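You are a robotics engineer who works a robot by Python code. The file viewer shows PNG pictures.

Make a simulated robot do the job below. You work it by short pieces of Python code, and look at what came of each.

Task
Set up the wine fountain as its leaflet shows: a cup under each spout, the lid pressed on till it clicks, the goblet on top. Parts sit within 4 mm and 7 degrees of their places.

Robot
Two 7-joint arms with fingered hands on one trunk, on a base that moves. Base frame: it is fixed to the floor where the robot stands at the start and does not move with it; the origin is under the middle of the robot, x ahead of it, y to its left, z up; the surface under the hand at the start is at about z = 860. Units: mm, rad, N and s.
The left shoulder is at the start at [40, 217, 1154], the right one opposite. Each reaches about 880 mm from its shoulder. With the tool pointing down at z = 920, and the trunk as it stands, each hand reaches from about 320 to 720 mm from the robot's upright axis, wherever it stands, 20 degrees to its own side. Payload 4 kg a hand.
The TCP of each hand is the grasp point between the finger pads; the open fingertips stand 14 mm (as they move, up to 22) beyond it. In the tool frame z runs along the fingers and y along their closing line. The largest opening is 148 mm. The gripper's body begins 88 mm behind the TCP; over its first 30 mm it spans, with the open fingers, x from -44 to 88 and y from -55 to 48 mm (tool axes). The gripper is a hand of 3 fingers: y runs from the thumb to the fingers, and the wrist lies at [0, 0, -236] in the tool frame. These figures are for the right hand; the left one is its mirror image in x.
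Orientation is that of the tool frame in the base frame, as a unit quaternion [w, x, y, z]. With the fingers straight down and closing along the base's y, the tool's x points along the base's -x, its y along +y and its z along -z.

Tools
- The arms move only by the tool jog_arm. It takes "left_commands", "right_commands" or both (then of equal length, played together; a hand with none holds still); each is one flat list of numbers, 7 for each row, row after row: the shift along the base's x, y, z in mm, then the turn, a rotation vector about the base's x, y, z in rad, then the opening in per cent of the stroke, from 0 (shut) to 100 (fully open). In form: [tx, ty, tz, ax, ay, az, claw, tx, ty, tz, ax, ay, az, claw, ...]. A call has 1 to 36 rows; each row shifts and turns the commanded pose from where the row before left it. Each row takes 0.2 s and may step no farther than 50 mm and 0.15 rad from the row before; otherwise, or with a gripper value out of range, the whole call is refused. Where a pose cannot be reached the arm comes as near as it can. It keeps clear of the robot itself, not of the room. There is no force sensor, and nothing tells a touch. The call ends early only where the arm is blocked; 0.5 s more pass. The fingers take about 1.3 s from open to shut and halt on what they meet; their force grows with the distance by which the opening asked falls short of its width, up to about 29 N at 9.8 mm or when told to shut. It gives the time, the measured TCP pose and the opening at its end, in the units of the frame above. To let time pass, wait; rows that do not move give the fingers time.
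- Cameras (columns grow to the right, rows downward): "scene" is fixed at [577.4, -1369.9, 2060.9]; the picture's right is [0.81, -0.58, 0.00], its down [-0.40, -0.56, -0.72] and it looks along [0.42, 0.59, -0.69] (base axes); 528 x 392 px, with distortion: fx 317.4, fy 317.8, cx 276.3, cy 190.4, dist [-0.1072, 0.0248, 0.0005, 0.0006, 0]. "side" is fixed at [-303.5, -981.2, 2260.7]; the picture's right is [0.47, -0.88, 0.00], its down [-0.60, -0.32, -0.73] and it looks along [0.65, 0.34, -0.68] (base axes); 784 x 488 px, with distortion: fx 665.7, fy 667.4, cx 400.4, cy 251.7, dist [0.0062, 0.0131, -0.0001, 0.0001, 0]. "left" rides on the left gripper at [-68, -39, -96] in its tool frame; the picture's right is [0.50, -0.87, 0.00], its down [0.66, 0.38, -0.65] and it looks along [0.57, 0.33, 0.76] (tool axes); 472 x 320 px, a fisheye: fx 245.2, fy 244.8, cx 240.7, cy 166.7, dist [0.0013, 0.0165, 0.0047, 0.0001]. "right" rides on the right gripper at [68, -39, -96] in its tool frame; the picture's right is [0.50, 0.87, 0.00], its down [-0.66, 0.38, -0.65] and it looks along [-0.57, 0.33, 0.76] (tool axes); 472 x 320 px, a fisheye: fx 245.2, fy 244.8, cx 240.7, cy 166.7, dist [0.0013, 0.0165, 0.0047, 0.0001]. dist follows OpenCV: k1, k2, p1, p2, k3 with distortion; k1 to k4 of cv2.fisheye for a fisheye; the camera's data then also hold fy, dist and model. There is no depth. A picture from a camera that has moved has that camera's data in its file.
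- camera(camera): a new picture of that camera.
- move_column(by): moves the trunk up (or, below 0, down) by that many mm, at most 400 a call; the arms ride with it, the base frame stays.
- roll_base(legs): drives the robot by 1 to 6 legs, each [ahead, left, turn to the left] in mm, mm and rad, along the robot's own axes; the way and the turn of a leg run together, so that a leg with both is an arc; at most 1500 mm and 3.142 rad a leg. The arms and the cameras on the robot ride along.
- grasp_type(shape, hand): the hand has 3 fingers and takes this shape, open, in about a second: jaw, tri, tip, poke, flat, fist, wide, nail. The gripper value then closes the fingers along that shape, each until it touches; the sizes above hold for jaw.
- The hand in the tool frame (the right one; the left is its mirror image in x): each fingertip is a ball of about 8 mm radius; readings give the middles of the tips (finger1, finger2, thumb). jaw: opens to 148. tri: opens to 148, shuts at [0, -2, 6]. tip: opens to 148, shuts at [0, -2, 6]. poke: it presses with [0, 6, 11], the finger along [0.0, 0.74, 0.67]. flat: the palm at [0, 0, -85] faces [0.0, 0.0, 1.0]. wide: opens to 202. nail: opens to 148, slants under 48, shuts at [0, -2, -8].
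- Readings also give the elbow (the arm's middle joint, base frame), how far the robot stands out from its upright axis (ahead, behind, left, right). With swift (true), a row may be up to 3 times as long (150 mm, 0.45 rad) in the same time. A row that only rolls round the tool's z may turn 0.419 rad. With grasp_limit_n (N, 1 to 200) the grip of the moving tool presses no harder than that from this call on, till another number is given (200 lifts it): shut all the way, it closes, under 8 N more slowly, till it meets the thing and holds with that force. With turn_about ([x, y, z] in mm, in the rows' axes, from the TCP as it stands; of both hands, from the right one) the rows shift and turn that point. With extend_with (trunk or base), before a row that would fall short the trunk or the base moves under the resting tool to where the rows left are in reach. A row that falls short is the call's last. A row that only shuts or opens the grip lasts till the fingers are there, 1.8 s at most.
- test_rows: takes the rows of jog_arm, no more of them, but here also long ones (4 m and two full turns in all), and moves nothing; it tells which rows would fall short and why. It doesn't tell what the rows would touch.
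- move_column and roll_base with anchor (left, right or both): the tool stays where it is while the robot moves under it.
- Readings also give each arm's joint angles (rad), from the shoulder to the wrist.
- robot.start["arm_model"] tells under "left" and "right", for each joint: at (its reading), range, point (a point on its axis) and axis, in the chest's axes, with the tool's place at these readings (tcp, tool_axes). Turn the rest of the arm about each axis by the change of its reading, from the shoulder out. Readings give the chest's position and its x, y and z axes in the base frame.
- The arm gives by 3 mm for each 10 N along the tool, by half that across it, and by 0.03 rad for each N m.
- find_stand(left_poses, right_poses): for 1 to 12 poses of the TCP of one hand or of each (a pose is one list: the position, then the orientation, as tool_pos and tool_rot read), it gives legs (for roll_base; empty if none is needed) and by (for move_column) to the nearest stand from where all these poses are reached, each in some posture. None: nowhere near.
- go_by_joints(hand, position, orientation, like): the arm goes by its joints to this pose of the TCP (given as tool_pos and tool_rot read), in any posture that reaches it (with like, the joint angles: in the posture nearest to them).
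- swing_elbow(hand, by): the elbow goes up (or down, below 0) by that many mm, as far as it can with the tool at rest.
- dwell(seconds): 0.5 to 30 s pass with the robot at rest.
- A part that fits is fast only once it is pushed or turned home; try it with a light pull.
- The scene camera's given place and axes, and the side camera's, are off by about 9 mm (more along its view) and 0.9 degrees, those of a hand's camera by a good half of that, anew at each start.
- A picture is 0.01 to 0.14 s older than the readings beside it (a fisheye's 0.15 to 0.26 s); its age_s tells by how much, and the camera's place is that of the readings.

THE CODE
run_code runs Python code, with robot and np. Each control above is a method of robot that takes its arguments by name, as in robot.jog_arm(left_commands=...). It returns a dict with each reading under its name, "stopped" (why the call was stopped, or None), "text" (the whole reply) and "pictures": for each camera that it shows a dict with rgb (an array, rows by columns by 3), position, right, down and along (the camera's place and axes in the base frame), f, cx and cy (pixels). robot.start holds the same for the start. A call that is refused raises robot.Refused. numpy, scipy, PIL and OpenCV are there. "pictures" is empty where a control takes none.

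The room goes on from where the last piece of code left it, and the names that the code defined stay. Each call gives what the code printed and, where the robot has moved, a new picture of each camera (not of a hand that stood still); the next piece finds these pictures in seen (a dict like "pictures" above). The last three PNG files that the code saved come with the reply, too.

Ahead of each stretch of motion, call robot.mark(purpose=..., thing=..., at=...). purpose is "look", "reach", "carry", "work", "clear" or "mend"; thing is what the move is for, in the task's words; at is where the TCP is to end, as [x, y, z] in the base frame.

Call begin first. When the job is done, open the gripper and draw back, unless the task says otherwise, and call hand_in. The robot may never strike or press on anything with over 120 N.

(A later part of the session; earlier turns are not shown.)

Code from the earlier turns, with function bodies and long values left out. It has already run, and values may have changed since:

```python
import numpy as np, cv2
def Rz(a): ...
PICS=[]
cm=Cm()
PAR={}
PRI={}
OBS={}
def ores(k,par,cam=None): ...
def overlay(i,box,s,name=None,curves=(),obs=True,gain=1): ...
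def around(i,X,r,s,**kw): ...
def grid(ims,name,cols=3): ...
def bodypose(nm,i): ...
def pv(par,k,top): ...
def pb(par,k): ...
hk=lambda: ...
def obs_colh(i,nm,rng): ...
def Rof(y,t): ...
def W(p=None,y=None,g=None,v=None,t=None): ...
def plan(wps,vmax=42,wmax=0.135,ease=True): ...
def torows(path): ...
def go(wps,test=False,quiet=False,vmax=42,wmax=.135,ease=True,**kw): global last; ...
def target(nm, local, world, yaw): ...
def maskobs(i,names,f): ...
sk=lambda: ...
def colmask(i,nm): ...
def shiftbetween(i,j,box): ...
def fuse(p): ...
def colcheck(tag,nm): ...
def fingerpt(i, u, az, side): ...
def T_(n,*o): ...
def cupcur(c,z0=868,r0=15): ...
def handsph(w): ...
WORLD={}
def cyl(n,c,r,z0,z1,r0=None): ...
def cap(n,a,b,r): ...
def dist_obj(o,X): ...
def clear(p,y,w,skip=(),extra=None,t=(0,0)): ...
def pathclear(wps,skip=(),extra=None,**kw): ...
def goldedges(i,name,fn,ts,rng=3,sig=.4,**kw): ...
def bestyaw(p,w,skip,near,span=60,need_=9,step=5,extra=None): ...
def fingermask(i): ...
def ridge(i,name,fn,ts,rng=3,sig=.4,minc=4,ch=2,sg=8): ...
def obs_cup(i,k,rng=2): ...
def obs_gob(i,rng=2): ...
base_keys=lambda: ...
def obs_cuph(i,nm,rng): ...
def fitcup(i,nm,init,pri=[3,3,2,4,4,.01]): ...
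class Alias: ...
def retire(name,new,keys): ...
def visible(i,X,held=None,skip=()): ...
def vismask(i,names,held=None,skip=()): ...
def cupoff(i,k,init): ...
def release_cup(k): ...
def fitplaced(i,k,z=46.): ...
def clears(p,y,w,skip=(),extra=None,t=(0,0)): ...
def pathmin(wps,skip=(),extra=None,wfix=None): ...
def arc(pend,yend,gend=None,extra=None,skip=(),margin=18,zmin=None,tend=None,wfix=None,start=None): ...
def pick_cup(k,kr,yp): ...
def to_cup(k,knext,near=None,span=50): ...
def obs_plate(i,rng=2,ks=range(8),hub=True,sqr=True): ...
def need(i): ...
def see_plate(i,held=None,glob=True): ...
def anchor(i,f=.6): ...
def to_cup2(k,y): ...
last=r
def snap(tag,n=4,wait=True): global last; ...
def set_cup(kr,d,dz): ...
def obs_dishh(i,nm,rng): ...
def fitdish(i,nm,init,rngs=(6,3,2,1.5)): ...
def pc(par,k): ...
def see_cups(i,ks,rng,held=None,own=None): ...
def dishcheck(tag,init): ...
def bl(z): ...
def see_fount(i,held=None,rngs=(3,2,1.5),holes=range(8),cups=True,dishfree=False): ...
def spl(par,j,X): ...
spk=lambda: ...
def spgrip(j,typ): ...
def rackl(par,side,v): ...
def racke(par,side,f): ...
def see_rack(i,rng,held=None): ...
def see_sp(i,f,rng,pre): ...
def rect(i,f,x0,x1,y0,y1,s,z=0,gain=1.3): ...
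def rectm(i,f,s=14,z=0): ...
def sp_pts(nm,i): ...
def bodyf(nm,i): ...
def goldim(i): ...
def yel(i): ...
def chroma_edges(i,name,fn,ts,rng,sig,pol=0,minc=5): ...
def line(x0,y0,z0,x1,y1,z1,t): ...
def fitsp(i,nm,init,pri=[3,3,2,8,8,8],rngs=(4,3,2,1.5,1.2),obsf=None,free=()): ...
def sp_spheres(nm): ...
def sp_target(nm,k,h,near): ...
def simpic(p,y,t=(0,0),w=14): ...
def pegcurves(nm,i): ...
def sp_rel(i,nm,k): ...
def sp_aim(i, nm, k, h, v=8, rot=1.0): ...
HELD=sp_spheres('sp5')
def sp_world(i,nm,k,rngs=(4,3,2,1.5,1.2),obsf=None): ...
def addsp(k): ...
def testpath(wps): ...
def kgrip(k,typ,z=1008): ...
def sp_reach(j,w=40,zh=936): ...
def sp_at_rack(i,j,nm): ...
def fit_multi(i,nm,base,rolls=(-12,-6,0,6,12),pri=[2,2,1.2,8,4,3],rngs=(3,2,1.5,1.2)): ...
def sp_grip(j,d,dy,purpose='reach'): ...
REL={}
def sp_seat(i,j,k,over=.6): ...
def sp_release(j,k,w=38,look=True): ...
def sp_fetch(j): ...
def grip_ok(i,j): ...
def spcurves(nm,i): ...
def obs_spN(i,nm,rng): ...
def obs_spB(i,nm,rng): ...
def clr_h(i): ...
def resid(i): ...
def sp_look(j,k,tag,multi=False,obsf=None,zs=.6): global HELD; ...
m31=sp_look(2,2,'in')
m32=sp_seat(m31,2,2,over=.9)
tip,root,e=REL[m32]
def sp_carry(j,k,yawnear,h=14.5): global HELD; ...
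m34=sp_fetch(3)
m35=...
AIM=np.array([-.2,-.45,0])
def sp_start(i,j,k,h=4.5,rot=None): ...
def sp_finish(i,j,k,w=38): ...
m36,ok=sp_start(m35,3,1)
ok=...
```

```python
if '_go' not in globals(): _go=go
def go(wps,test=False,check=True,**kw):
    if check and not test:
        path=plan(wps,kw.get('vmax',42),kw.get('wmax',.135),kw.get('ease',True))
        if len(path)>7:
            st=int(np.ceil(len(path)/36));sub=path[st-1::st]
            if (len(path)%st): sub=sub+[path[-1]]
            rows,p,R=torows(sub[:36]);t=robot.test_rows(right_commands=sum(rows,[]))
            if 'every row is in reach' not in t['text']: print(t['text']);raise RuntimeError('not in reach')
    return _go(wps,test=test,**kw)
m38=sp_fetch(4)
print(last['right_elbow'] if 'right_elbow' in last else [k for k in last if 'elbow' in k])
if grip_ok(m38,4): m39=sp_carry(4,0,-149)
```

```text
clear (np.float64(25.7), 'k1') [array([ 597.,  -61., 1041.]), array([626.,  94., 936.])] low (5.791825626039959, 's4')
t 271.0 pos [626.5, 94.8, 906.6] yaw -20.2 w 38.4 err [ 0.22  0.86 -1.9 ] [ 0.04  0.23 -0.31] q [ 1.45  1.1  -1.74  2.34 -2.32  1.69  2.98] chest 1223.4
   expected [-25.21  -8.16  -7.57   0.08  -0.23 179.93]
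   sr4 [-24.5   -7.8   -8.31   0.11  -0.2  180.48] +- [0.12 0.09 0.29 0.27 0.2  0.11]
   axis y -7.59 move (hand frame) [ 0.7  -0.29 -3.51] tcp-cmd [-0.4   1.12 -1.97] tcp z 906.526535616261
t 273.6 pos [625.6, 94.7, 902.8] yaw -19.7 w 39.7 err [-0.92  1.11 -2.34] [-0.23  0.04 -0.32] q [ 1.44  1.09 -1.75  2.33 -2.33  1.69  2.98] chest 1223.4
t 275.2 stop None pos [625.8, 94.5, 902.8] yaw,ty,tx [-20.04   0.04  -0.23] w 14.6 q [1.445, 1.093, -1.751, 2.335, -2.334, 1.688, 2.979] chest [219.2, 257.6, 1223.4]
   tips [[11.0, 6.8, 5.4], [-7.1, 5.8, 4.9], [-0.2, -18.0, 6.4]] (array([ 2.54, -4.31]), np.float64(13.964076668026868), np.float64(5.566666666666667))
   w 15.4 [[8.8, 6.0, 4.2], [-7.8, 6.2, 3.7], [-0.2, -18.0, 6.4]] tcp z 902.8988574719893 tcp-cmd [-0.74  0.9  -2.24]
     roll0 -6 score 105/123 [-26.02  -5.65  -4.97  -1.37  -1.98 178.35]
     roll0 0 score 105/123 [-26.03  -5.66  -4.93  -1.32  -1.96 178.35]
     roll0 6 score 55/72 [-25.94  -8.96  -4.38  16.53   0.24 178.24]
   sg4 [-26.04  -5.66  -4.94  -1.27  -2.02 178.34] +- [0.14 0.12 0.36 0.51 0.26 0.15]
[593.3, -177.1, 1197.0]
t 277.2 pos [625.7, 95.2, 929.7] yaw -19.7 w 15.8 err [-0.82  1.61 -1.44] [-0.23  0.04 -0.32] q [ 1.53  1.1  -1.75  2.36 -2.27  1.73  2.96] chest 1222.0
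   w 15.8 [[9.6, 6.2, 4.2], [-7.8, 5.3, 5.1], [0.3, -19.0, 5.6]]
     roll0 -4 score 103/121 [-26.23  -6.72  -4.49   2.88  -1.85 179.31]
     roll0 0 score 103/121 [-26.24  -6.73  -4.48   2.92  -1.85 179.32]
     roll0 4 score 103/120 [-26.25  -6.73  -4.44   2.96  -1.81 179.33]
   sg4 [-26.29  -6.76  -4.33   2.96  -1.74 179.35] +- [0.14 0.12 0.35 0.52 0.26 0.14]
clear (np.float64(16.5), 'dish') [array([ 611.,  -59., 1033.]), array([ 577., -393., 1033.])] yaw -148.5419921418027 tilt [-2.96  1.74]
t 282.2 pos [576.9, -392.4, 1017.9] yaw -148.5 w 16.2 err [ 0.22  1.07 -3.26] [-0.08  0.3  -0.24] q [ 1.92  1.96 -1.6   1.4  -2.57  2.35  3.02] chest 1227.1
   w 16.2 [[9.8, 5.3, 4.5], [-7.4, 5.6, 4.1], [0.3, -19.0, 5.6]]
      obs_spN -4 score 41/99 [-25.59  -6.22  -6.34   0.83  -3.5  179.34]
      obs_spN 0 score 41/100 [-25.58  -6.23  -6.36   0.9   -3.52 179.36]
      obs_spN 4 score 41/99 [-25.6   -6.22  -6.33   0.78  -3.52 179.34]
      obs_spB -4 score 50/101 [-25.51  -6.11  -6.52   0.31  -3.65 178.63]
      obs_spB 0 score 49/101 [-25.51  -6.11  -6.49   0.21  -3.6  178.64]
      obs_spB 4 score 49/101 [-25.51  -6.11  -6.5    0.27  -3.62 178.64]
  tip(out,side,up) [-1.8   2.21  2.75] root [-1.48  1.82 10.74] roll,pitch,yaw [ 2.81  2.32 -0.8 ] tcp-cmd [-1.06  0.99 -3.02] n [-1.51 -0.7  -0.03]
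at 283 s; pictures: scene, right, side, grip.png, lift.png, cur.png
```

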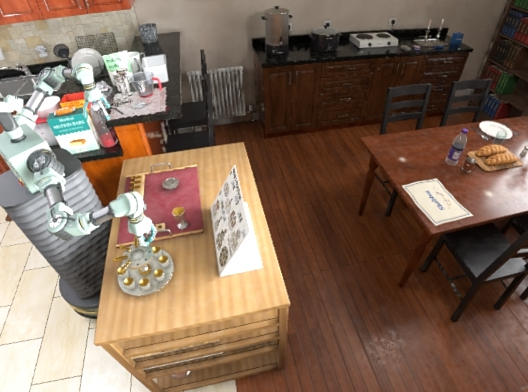

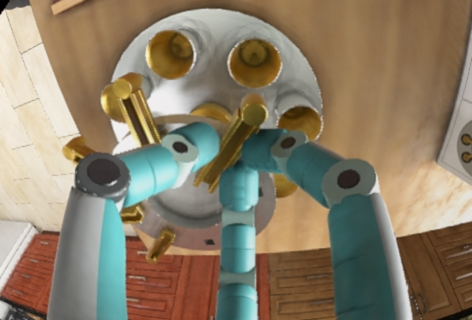

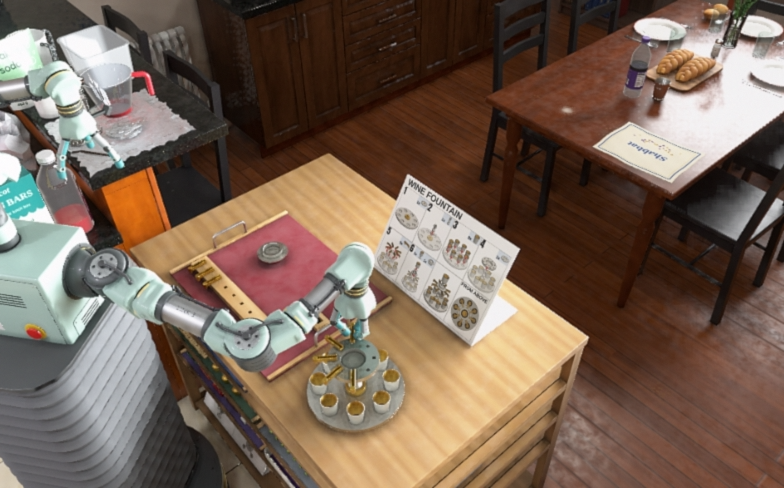

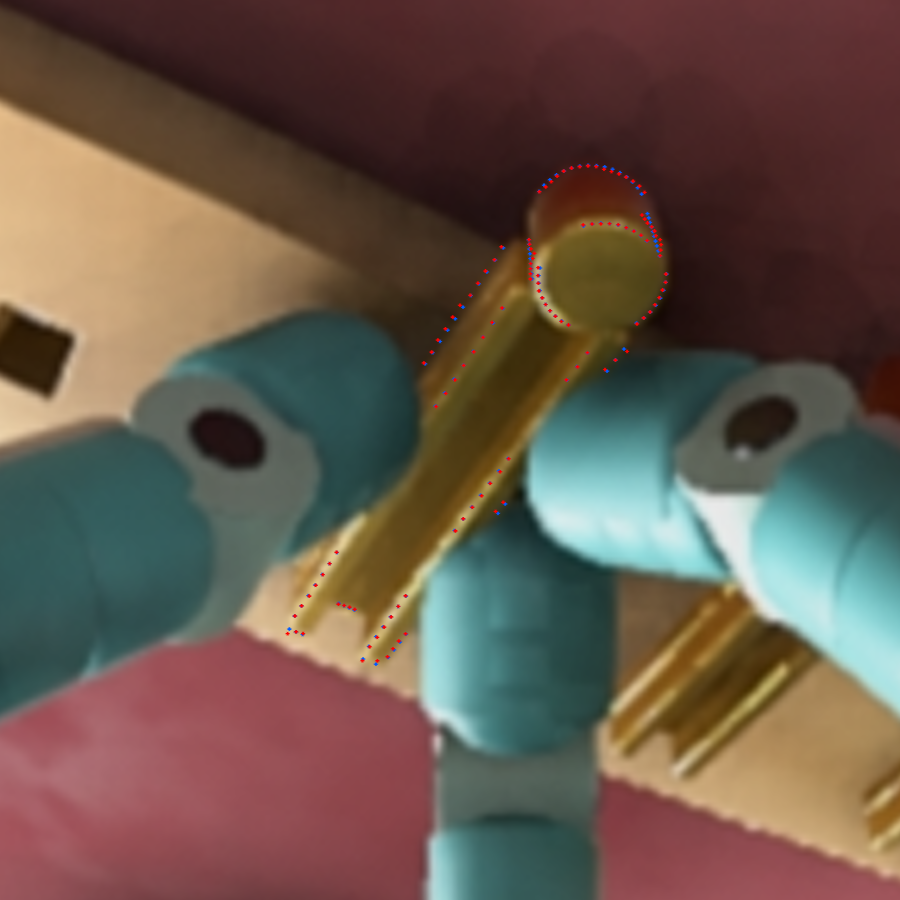

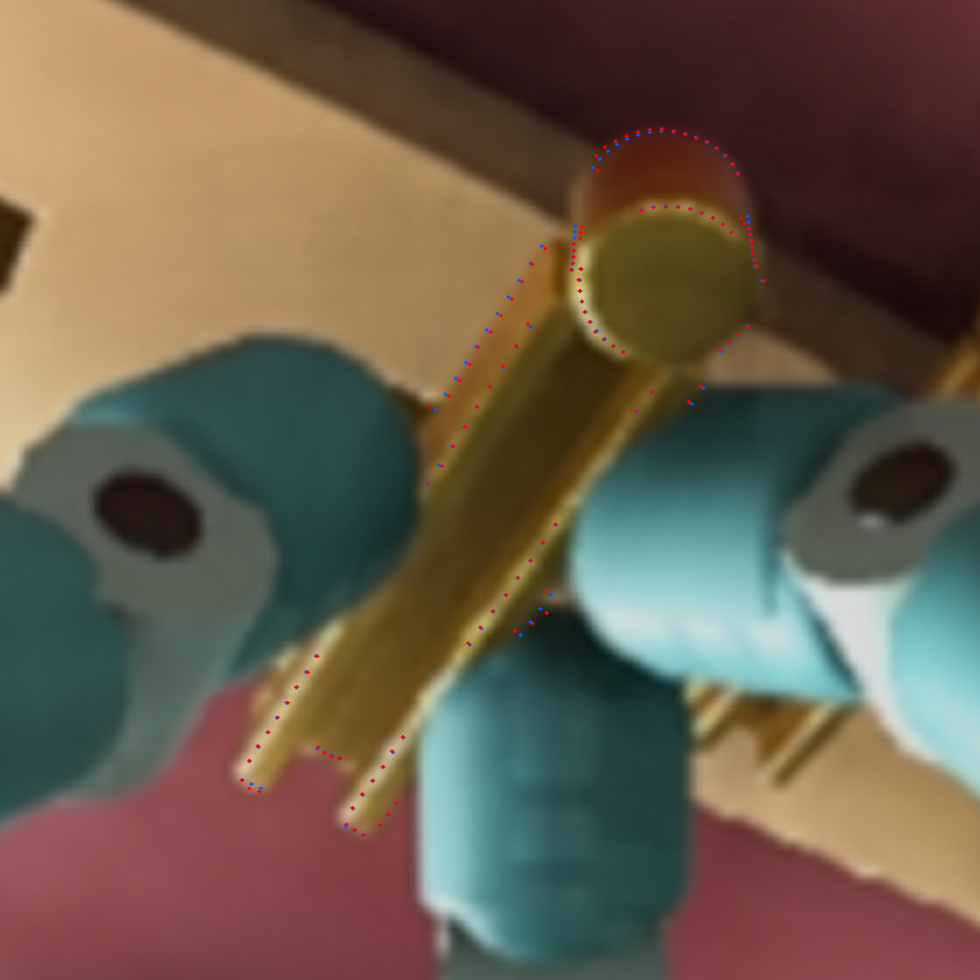

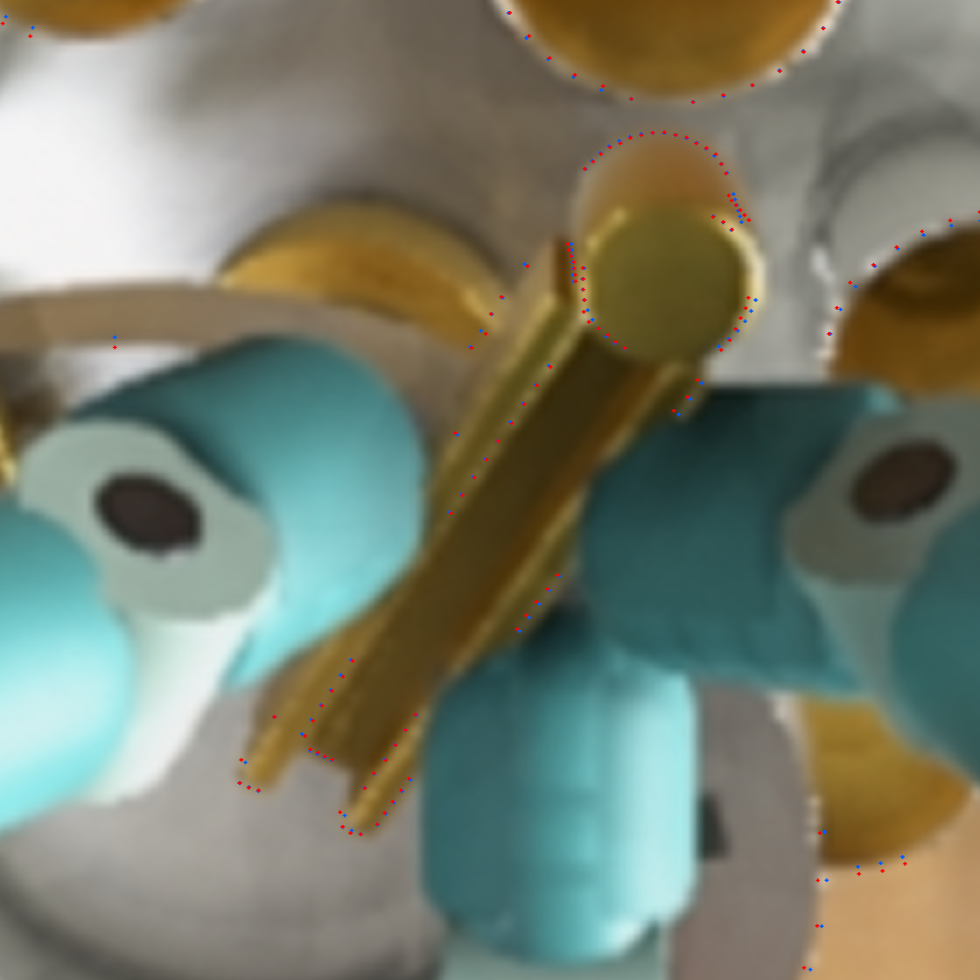

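```python
bl=np.array([-26.29,-6.76,-4.33,2.96,-1.74,179.35]);bo=PAR['sg4'].copy()
for b in (bl,bo,np.array([-25.58,-6.23,-6.36,0.9,-3.52,179.36])):
    PAR['sg4']=b.copy();sp_rel(m39,'sg4',0)
# localisation check of this picture with looser hand-pose prior
sv=PRI['n%d'%m39];PRI['n%d'%m39]=(np.zeros(6),np.array([1.2,1.2,1,.25,.25,.2]));see_fount(m39,HELD,holes=[5,6,7]);print(PAR['n%d'%m39]);PAR['sg4']=bl.copy();sp_rel(m39,'sg4',0)
for k_ in sk():
    if k_[0]==m39: r=ores(k_,PAR)*OBS[k_]['sig'];print('  ',k_[1],len(r),'%.2f %.2f'%(r.mean(),r.std()),end=';')
overlay(m39,(50,0,350,280),4,name='cur.png',curves=spcurves('sg4',m39));
```

```text
tip(out,side,up) [-0.5   1.52  3.58] root [-0.46  1.49 11.58] roll,pitch,yaw [ 0.21  0.35 -0.23] tcp-cmd [-1.06  0.99 -3.02] n [-1.51 -0.7  -0.03]
  tip(out,side,up) [-1.8   2.21  2.75] root [-1.48  1.82 10.74] roll,pitch,yaw [ 2.81  2.32 -0.8 ] tcp-cmd [-1.06  0.99 -3.02] n [-1.51 -0.7  -0.03]
  tip(out,side,up) [-1.7   1.65  2.79] root [-1.4   1.34 10.78] roll,pitch,yaw [ 2.25  2.15 -0.1 ] tcp-cmd [-1.06  0.99 -3.02] n [-1.51 -0.7  -0.03]
[-1.34 -1.01 -0.22  0.15  0.22 -0.07]
  tip(out,side,up) [-0.53  1.24  3.43] root [-0.48  1.19 11.43] roll,pitch,yaw [ 0.38  0.4  -0.28] tcp-cmd [-0.89  0.68 -3.21] n [-1.34 -1.01 -0.22]
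   dishO 17 -0.51 0.56;   dh5 6 0.39 0.36;   q0 32 -0.02 0.36;   q1 30 0.28 0.59;   q2 16 0.09 0.80;   q6 3 0.83 0.04;   q7 20 0.45 0.43;   plO 52 -0.20 0.27;
at 283 s; pictures: cur.png
```

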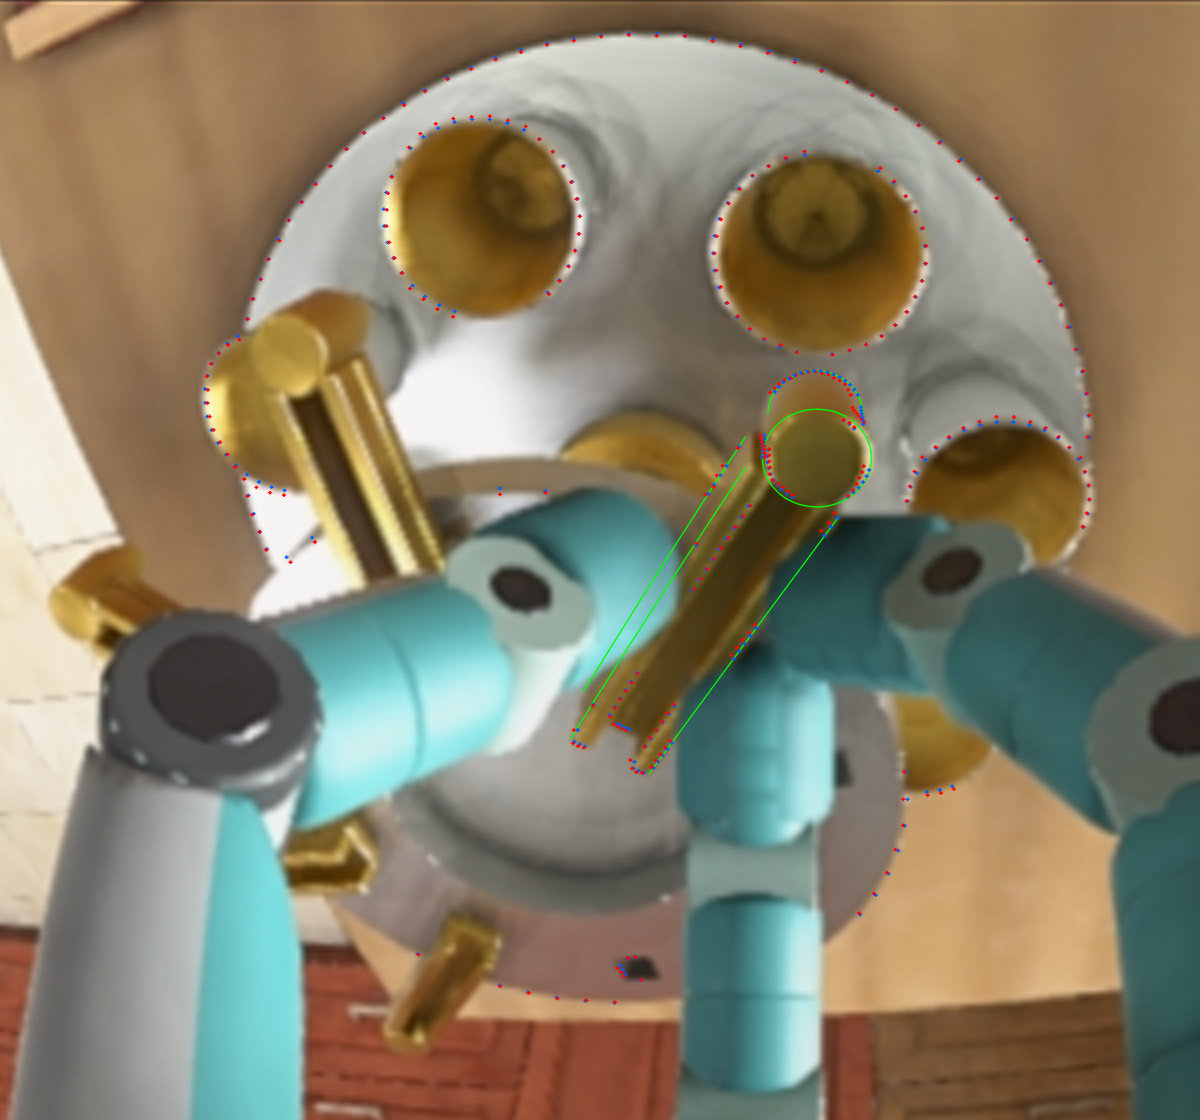

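```python
PAR['sg4']=bl.copy();REL[m39]=sp_rel(m39,'sg4',0)
AIM0=AIM.copy();AIM=np.array([.25,-.25,0])
m40,ok=sp_start(m39,4,0);print(ok);AIM=AIM0
if ok: m41,ok=sp_finish(m40,4,0);print(ok)
```

```text
tip(out,side,up) [-0.53  1.24  3.43] root [-0.48  1.19 11.43] roll,pitch,yaw [ 0.38  0.4  -0.28] tcp-cmd [-0.89  0.68 -3.21] n [-1.34 -1.01 -0.22]
   corr [ 1.43 -0.88 -2.13] 0.0 [0. 0.]
t 284.0 pos [576.7, -393.2, 1010.8] yaw -148.5 w 16.2 err [-1.41  1.15 -3.42] [ 0.03  0.33 -0.23] q [ 1.94  1.96 -1.62  1.39 -2.59  2.36  3.02] chest 1222.2
   w 16.2 [[10.6, 6.1, 4.5], [-7.4, 5.6, 4.1], [0.3, -19.0, 5.6]]
      obs_spN 0 score 38/95 [-25.9   -6.4   -6.13   1.33  -4.52 179.34]
      obs_spB 0 score 42/99 [-25.8   -6.12  -6.1   -0.48  -4.34 178.45]
  tip(out,side,up) [-1.11  0.93 -3.97] root [-0.71  0.42  4.  ] roll,pitch,yaw [ 3.65  2.95 -0.91] tcp-cmd [-1.17  0.76 -3.75] n [-0.87 -0.88  0.06]
False
at 285 s; pictures: scene, right, side, cur.png
```

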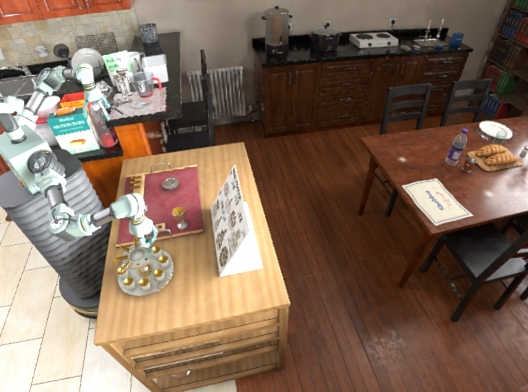

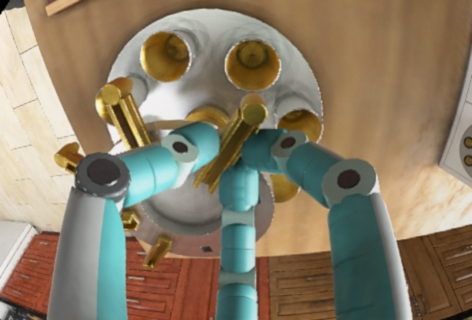

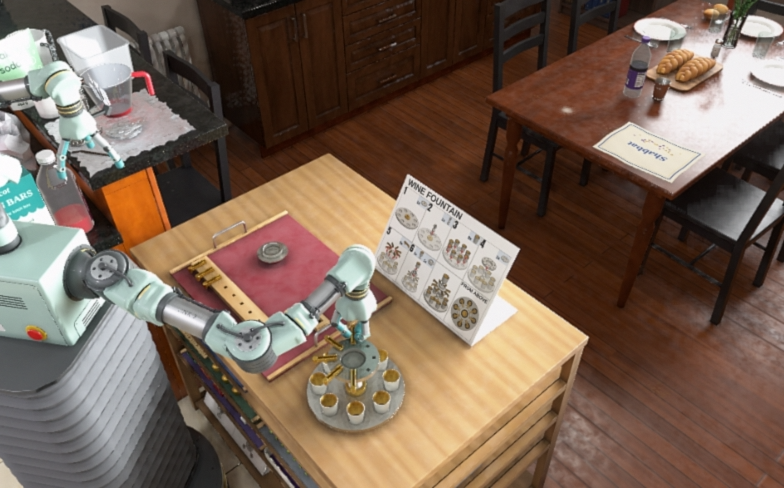

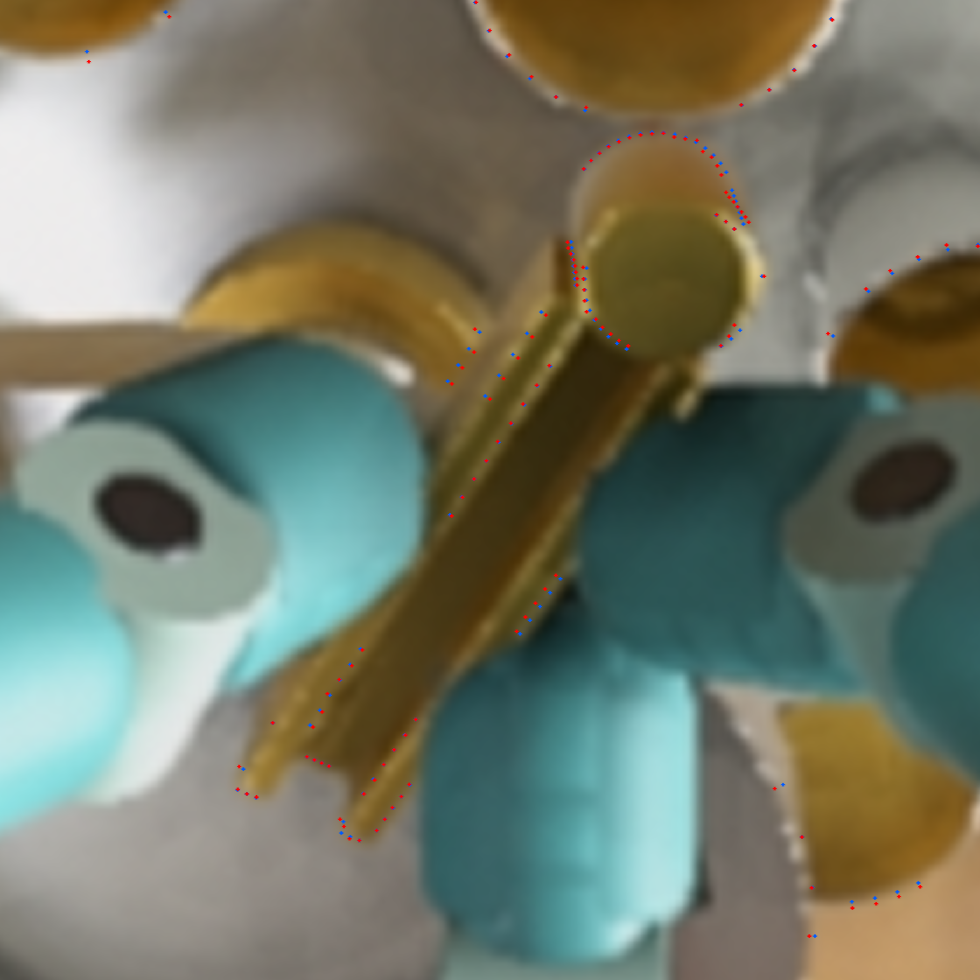

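```python
tip,root,e=REL[m40];REL[m40]=(tip,np.array([-.3,.3,root[2]]),e)
m41=sp_seat(m40,4,0,over=1.0);tip,root,e=REL[m41]
if root[2]<.6 and abs(e[1])<5: m42=sp_release(4,0)
```

```text
t 285.3 pos [578.1, -392.2, 1006.8] yaw -148.5 w 16.2 err [-0.18  2.19 -2.42] [ 0.06  0.22 -0.24] q [ 1.96  1.96 -1.64  1.39 -2.58  2.34  3.03] chest 1222.2
   w 16.1 [[10.0, 5.2, 4.6], [-7.1, 4.6, 4.2], [0.3, -19.0, 5.6]]
      obs_spN 0 score 38/102 [-25.62  -6.24  -7.09   0.17  -5.42 179.19]
      obs_spB 0 score 47/111 [-25.48  -5.97  -7.29  -1.18  -5.41 178.4 ]
  tip(out,side,up) [-1.12  1.04 -8.3 ] root [-0.57  0.45 -0.34] roll,pitch,yaw [ 4.2   4.03 -0.81] tcp-cmd [-0.89  1.17 -2.65] n [-1.28 -1.11  0.24]
t 288.8 pos [577.1, -392.4, 1037.9] yaw -148.5 w 38.5 err [-1.18  1.99 -3.32] [-0.05  0.18 -0.1 ] q [ 1.84  1.94 -1.5   1.38 -2.6   2.43  2.98] chest 1222.2
   sq0 [-23.45  -1.9  -41.16   4.45  -7.11 178.72] +- [0.18 0.17 0.59 0.54 0.52 0.18]
  tip(out,side,up) [ -2.47  -2.22 -10.6 ] root [-1.66 -2.03 -2.64] roll,pitch,yaw [-1.43  5.79 -0.69] tcp-cmd [-0.93  2.03 -4.01] n [-0.78 -0.33 -0.84]
at 289 s; pictures: scene, right, side, cur.png, rel.png
```

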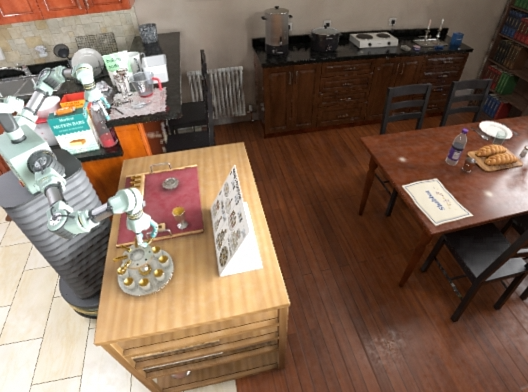

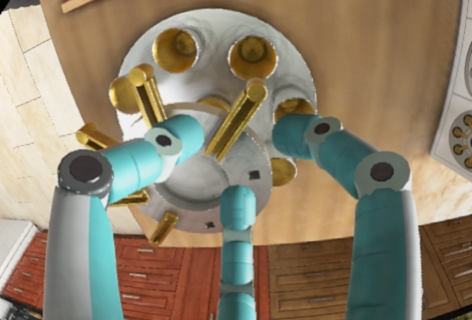

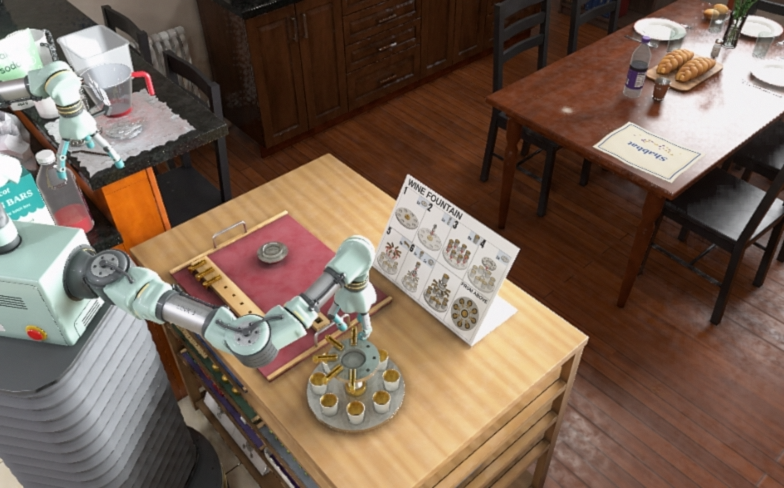

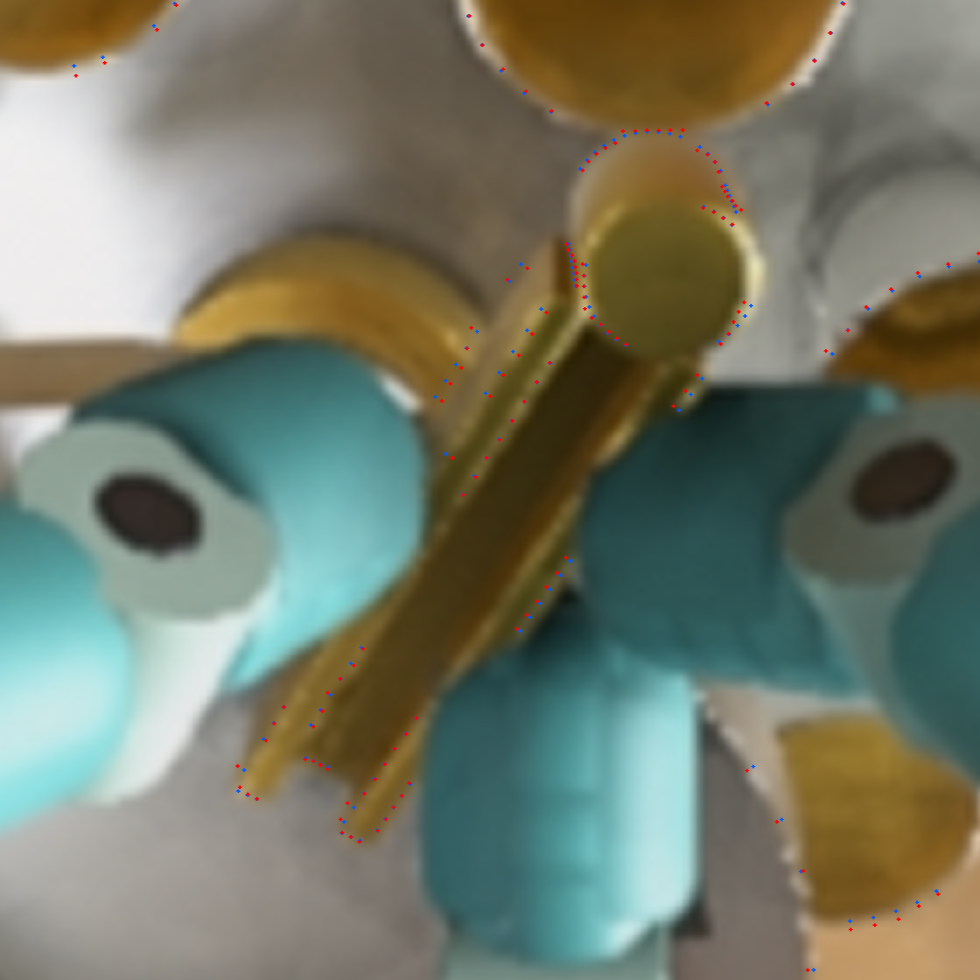

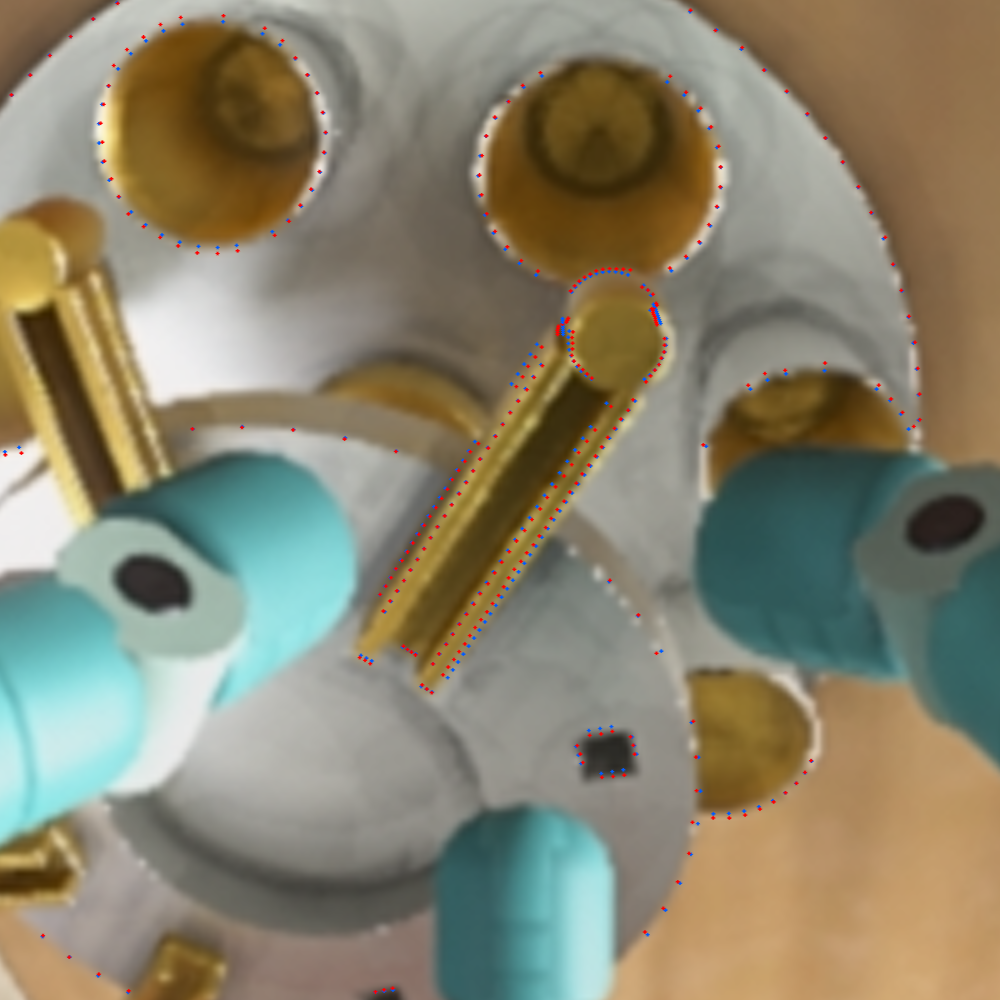

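```python
m43=sp_fetch(5)
print(last['right_elbow'])
if grip_ok(m43,5):
    m44=sp_carry(5,7,166)
```

```text
clear (np.float64(20.3), 'k0') [array([ 622.,  -23., 1041.]), array([641., 134., 936.])] low (5.8296772005313535, 's5')
t 294.3 pos [640.4, 135.1, 904.9] yaw -20.2 w 38.5 err [-0.48  1.05 -3.6 ] [ 0.27  0.19 -0.42] q [ 1.29  0.97 -1.51  2.27 -2.4   1.86  2.93] chest 1221.7
   expected [-24.67  -8.09  -6.02  -0.15  -0.21 180.01]
   sr5 [-23.96  -7.01  -6.98  -0.16  -0.13 180.42] +- [0.13 0.1  0.29 0.27 0.2  0.11]
   axis y -6.83 move (hand frame) [ 1.24  0.47 -2.18] tcp-cmd [-0.95  1.18 -3.48] tcp z 905.0155793635953
t 296.0 pos [640.8, 134.7, 901.7] yaw -19.7 w 38.5 err [-0.79  0.49 -3.6 ] [ 0.28  0.3  -0.3 ] q [ 1.29  0.97 -1.52  2.26 -2.4   1.85  2.92] chest 1221.7
t 297.2 stop None pos [640.6, 134.7, 901.9] yaw,ty,tx [-20.04   0.32   0.17] w 16.3 q [1.286, 0.97, -1.517, 2.26, -2.398, 1.855, 2.923] chest [218.7, 258.3, 1221.7]
   tips [[14.2, 8.3, 7.8], [-12.0, 7.5, 6.3], [-0.8, -18.6, 6.4]] (array([ 1.41, -2.2 ]), np.float64(16.548732454347665), np.float64(6.833333333333333))
   w 16.1 [[12.6, 6.9, 7.2], [-8.8, 6.2, 5.2], [0.1, -18.7, 5.0]] tcp z 904.2308393832094 tcp-cmd [-1.13  2.13 -1.07]
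     roll0 -6 score 118/139 [-24.88  -5.38  -5.03  -4.81   0.08 177.48]
     roll0 0 score 118/139 [-24.88  -5.38  -5.03  -4.74   0.07 177.48]
     roll0 6 score 61/85 [-25.43  -8.56  -2.72   8.03   1.47 181.18]
   sg5 [-24.86  -5.36  -5.1   -4.75   0.03 177.46] +- [0.15 0.12 0.36 0.5  0.25 0.15]
[612.7, -143.1, 1162.0]
t 299.2 pos [640.3, 135.7, 929.6] yaw -19.7 w 14.9 err [-1.29  1.49 -1.7 ] [-0.02 -0.11 -0.3 ] q [ 1.34  0.98 -1.49  2.29 -2.36  1.91  2.91] chest 1219.8
   w 14.9 [[8.6, 5.8, 5.3], [-7.2, 4.7, 5.0], [-0.2, -18.4, 6.5]]
     roll0 -4 score 89/112 [-24.58  -6.22  -5.65   4.72  -0.28 179.61]
     roll0 0 score 99/119 [-24.96  -6.44  -4.82   2.64  -3.28 178.73]
     roll0 4 score 99/119 [-24.97  -6.44  -4.82   2.69  -3.28 178.72]
   sg5 [-25.    -6.48  -4.73   2.75  -3.24 178.75] +- [0.15 0.12 0.36 0.56 0.28 0.14]
clear (np.float64(16.5), 'dish') [array([ 622.,  -47., 1053.]), array([ 583., -413., 1053.]), array([ 579., -443., 1033.])] yaw 167.0547516895033 tilt [-2.75  3.24]
t 306.1 pos [578.5, -441.4, 1017.5] yaw 167.1 w 13.7 err [-0.94  1.34 -3.49] [-0.08 -0.02 -0.16] q [ 1.38  1.95 -1.41  1.21 -2.03  1.85 -2.37] chest 1224.6
   w 13.6 [[7.0, 6.6, 4.8], [-7.2, 4.7, 5.0], [-0.2, -18.4, 6.5]]
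      obs_spN -4 score 28/87 [-24.69  -7.    -6.01   4.21  -3.49 180.03]
      obs_spN 0 score 27/88 [-24.68  -6.98  -6.06   4.34  -3.55 180.  ]
      obs_spN 4 score 25/84 [-24.54  -6.86  -6.45   7.95  -3.8  180.13]
      obs_spB -4 score 46/123 [-24.71  -7.12  -6.01   8.14  -3.61 179.62]
      obs_spB 0 score 47/126 [-24.68  -7.06  -6.09   8.58  -3.68 179.5 ]
      obs_spB 4 score 48/125 [-24.68  -7.06  -6.1    8.92  -3.68 179.47]
  tip(out,side,up) [-1.49 -1.25  2.23] root [-1.43 -0.39 10.18] roll,pitch,yaw [-6.14  0.42  0.25] tcp-cmd [-1.02  0.61 -3.31] n [-0.3  -0.65 -0.18]
at 307 s; pictures: scene, right, side, grip.png, lift.png, cur.png
```

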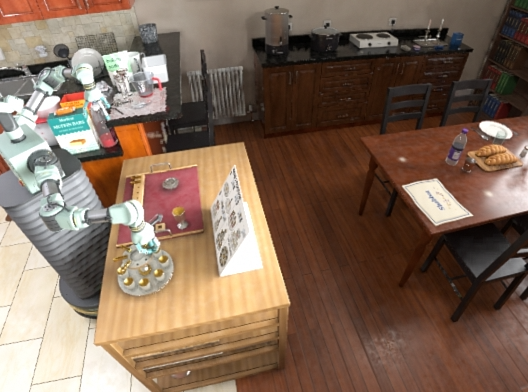

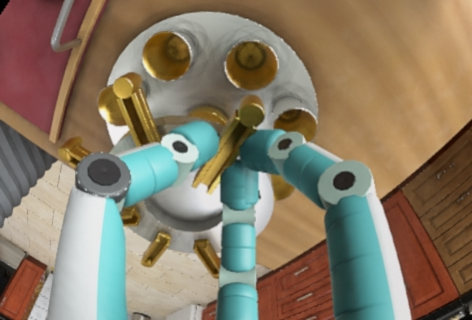

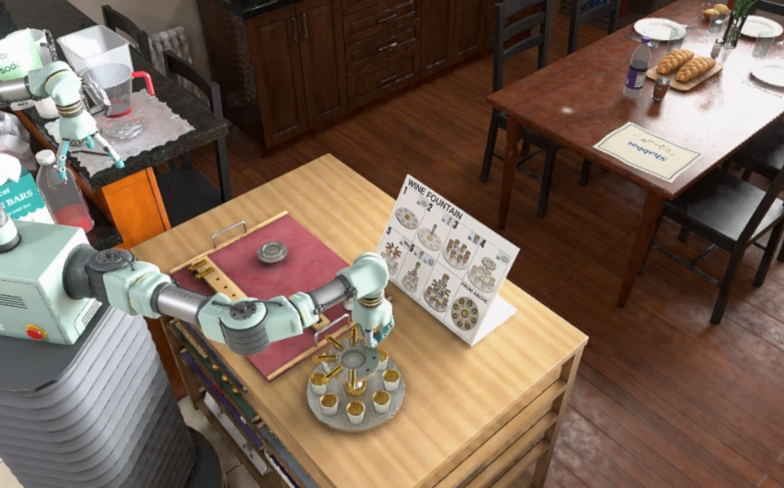

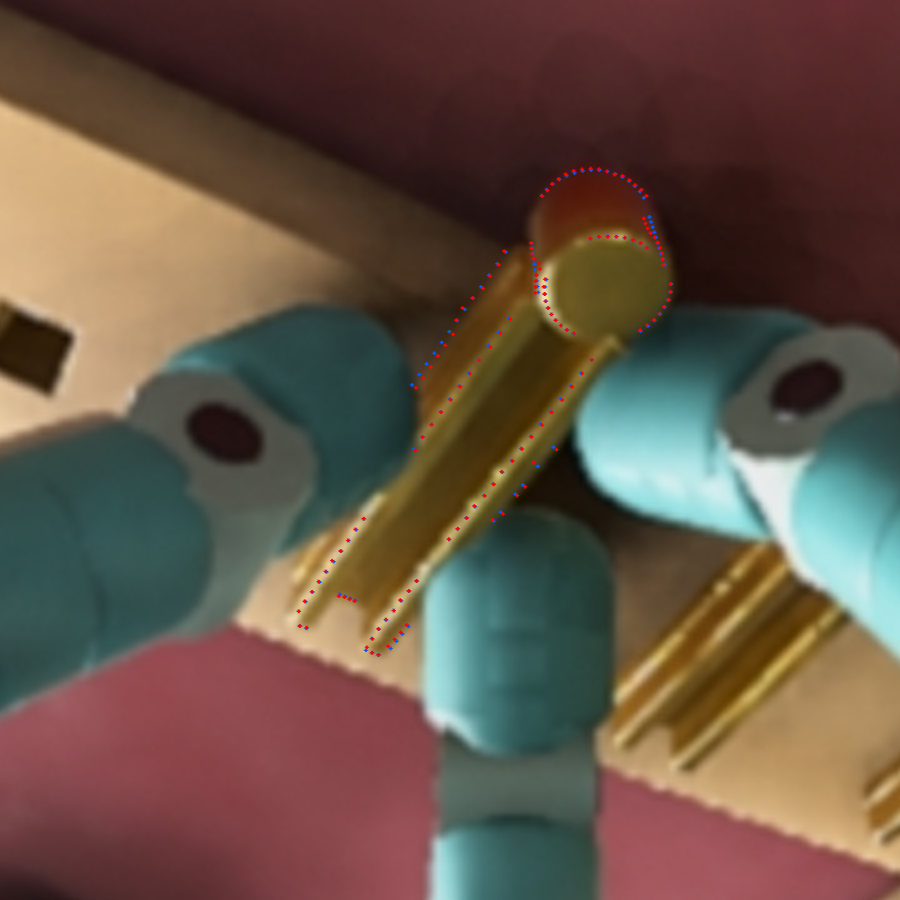

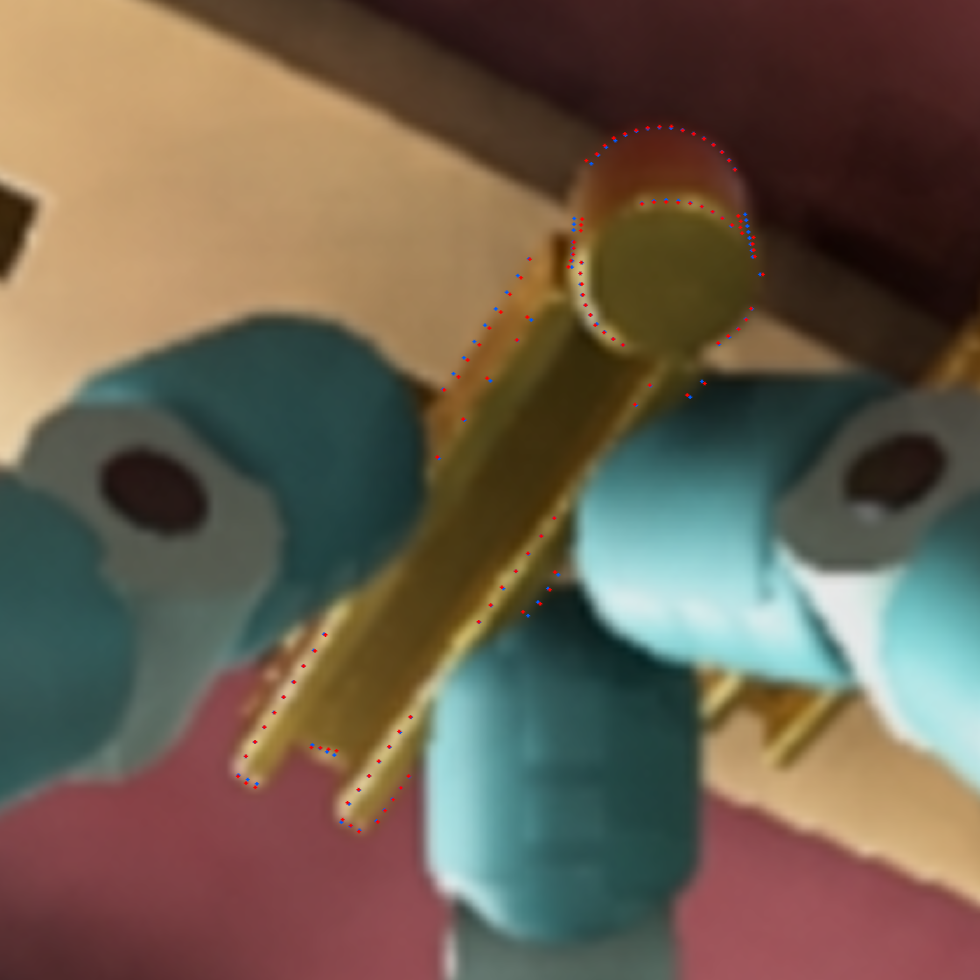

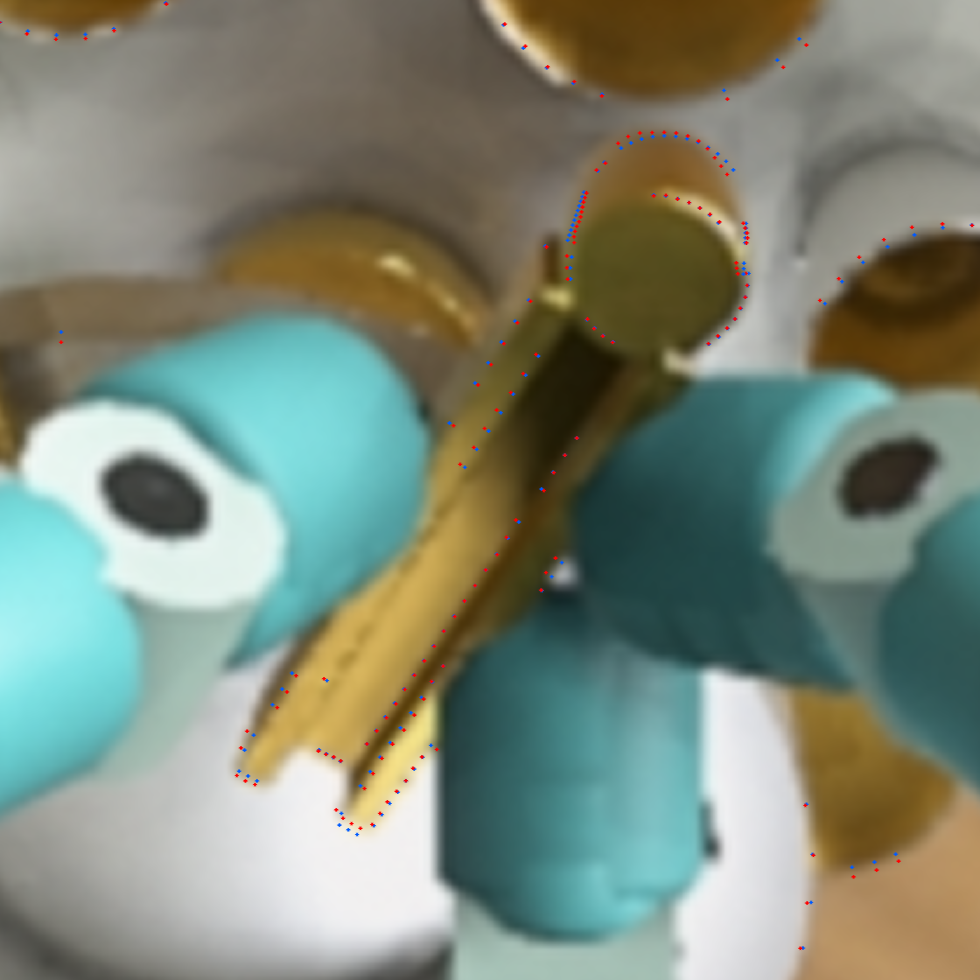

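```python
def obs_spC(i,nm,rng):
    obs_spB(i,nm,rng)
    for n_ in ('h_near','h_inN'): OBS.pop((i,n_),None)
clr_h(m44);fitsp(m44,'sg5',[-24.9,-7.1,-5.3,5,-3.4,179.7],pri=[1,1,.4,1,1,1],rngs=(1.5,1.2,1.2),obsf=obs_spC);resid(m44)
REL[m44]=sp_rel(m44,'sg5',7)
ml=[i for i,p in enumerate(PICS) if p.get('tag')=='s5lift'][0] if isinstance(PICS,list) else None
a=overlay(ml,(175,85,285,205),8,obs=False);b=overlay(m44,(175,85,285,205),8,obs=True,curves=spcurves('sg5',m44))
grid([a,b],'cur.png',2)
```

```text
sg5 [-24.82  -7.    -5.76   6.62  -3.48 179.6 ] +- [0.12 0.11 0.29 0.48 0.25 0.13]
   h_ring 14 0.24 0.31;   h_nozside 8 -0.37 0.13;   h_foot 14 -0.10 0.61;   h_far 8 0.57 0.14;   h_tip1 3 -0.39 0.14;   h_tip-1 3 -0.91 0.09;   h_floor 4 -0.09 0.08;   h_sil0 7 -0.15 0.56;   h_sil1 10 0.72 0.10;   h_topN 12 -0.13 0.43;   h_inF 7 -0.03 0.15;   h_flF 20 -0.14 0.16;
  tip(out,side,up) [-1.31 -0.74  2.39] root [-1.28 -0.21 10.38] roll,pitch,yaw [-3.84  0.26  0.46] tcp-cmd [-1.02  0.61 -3.31] n [-0.3  -0.65 -0.18]
at 307 s; pictures: cur.png
```

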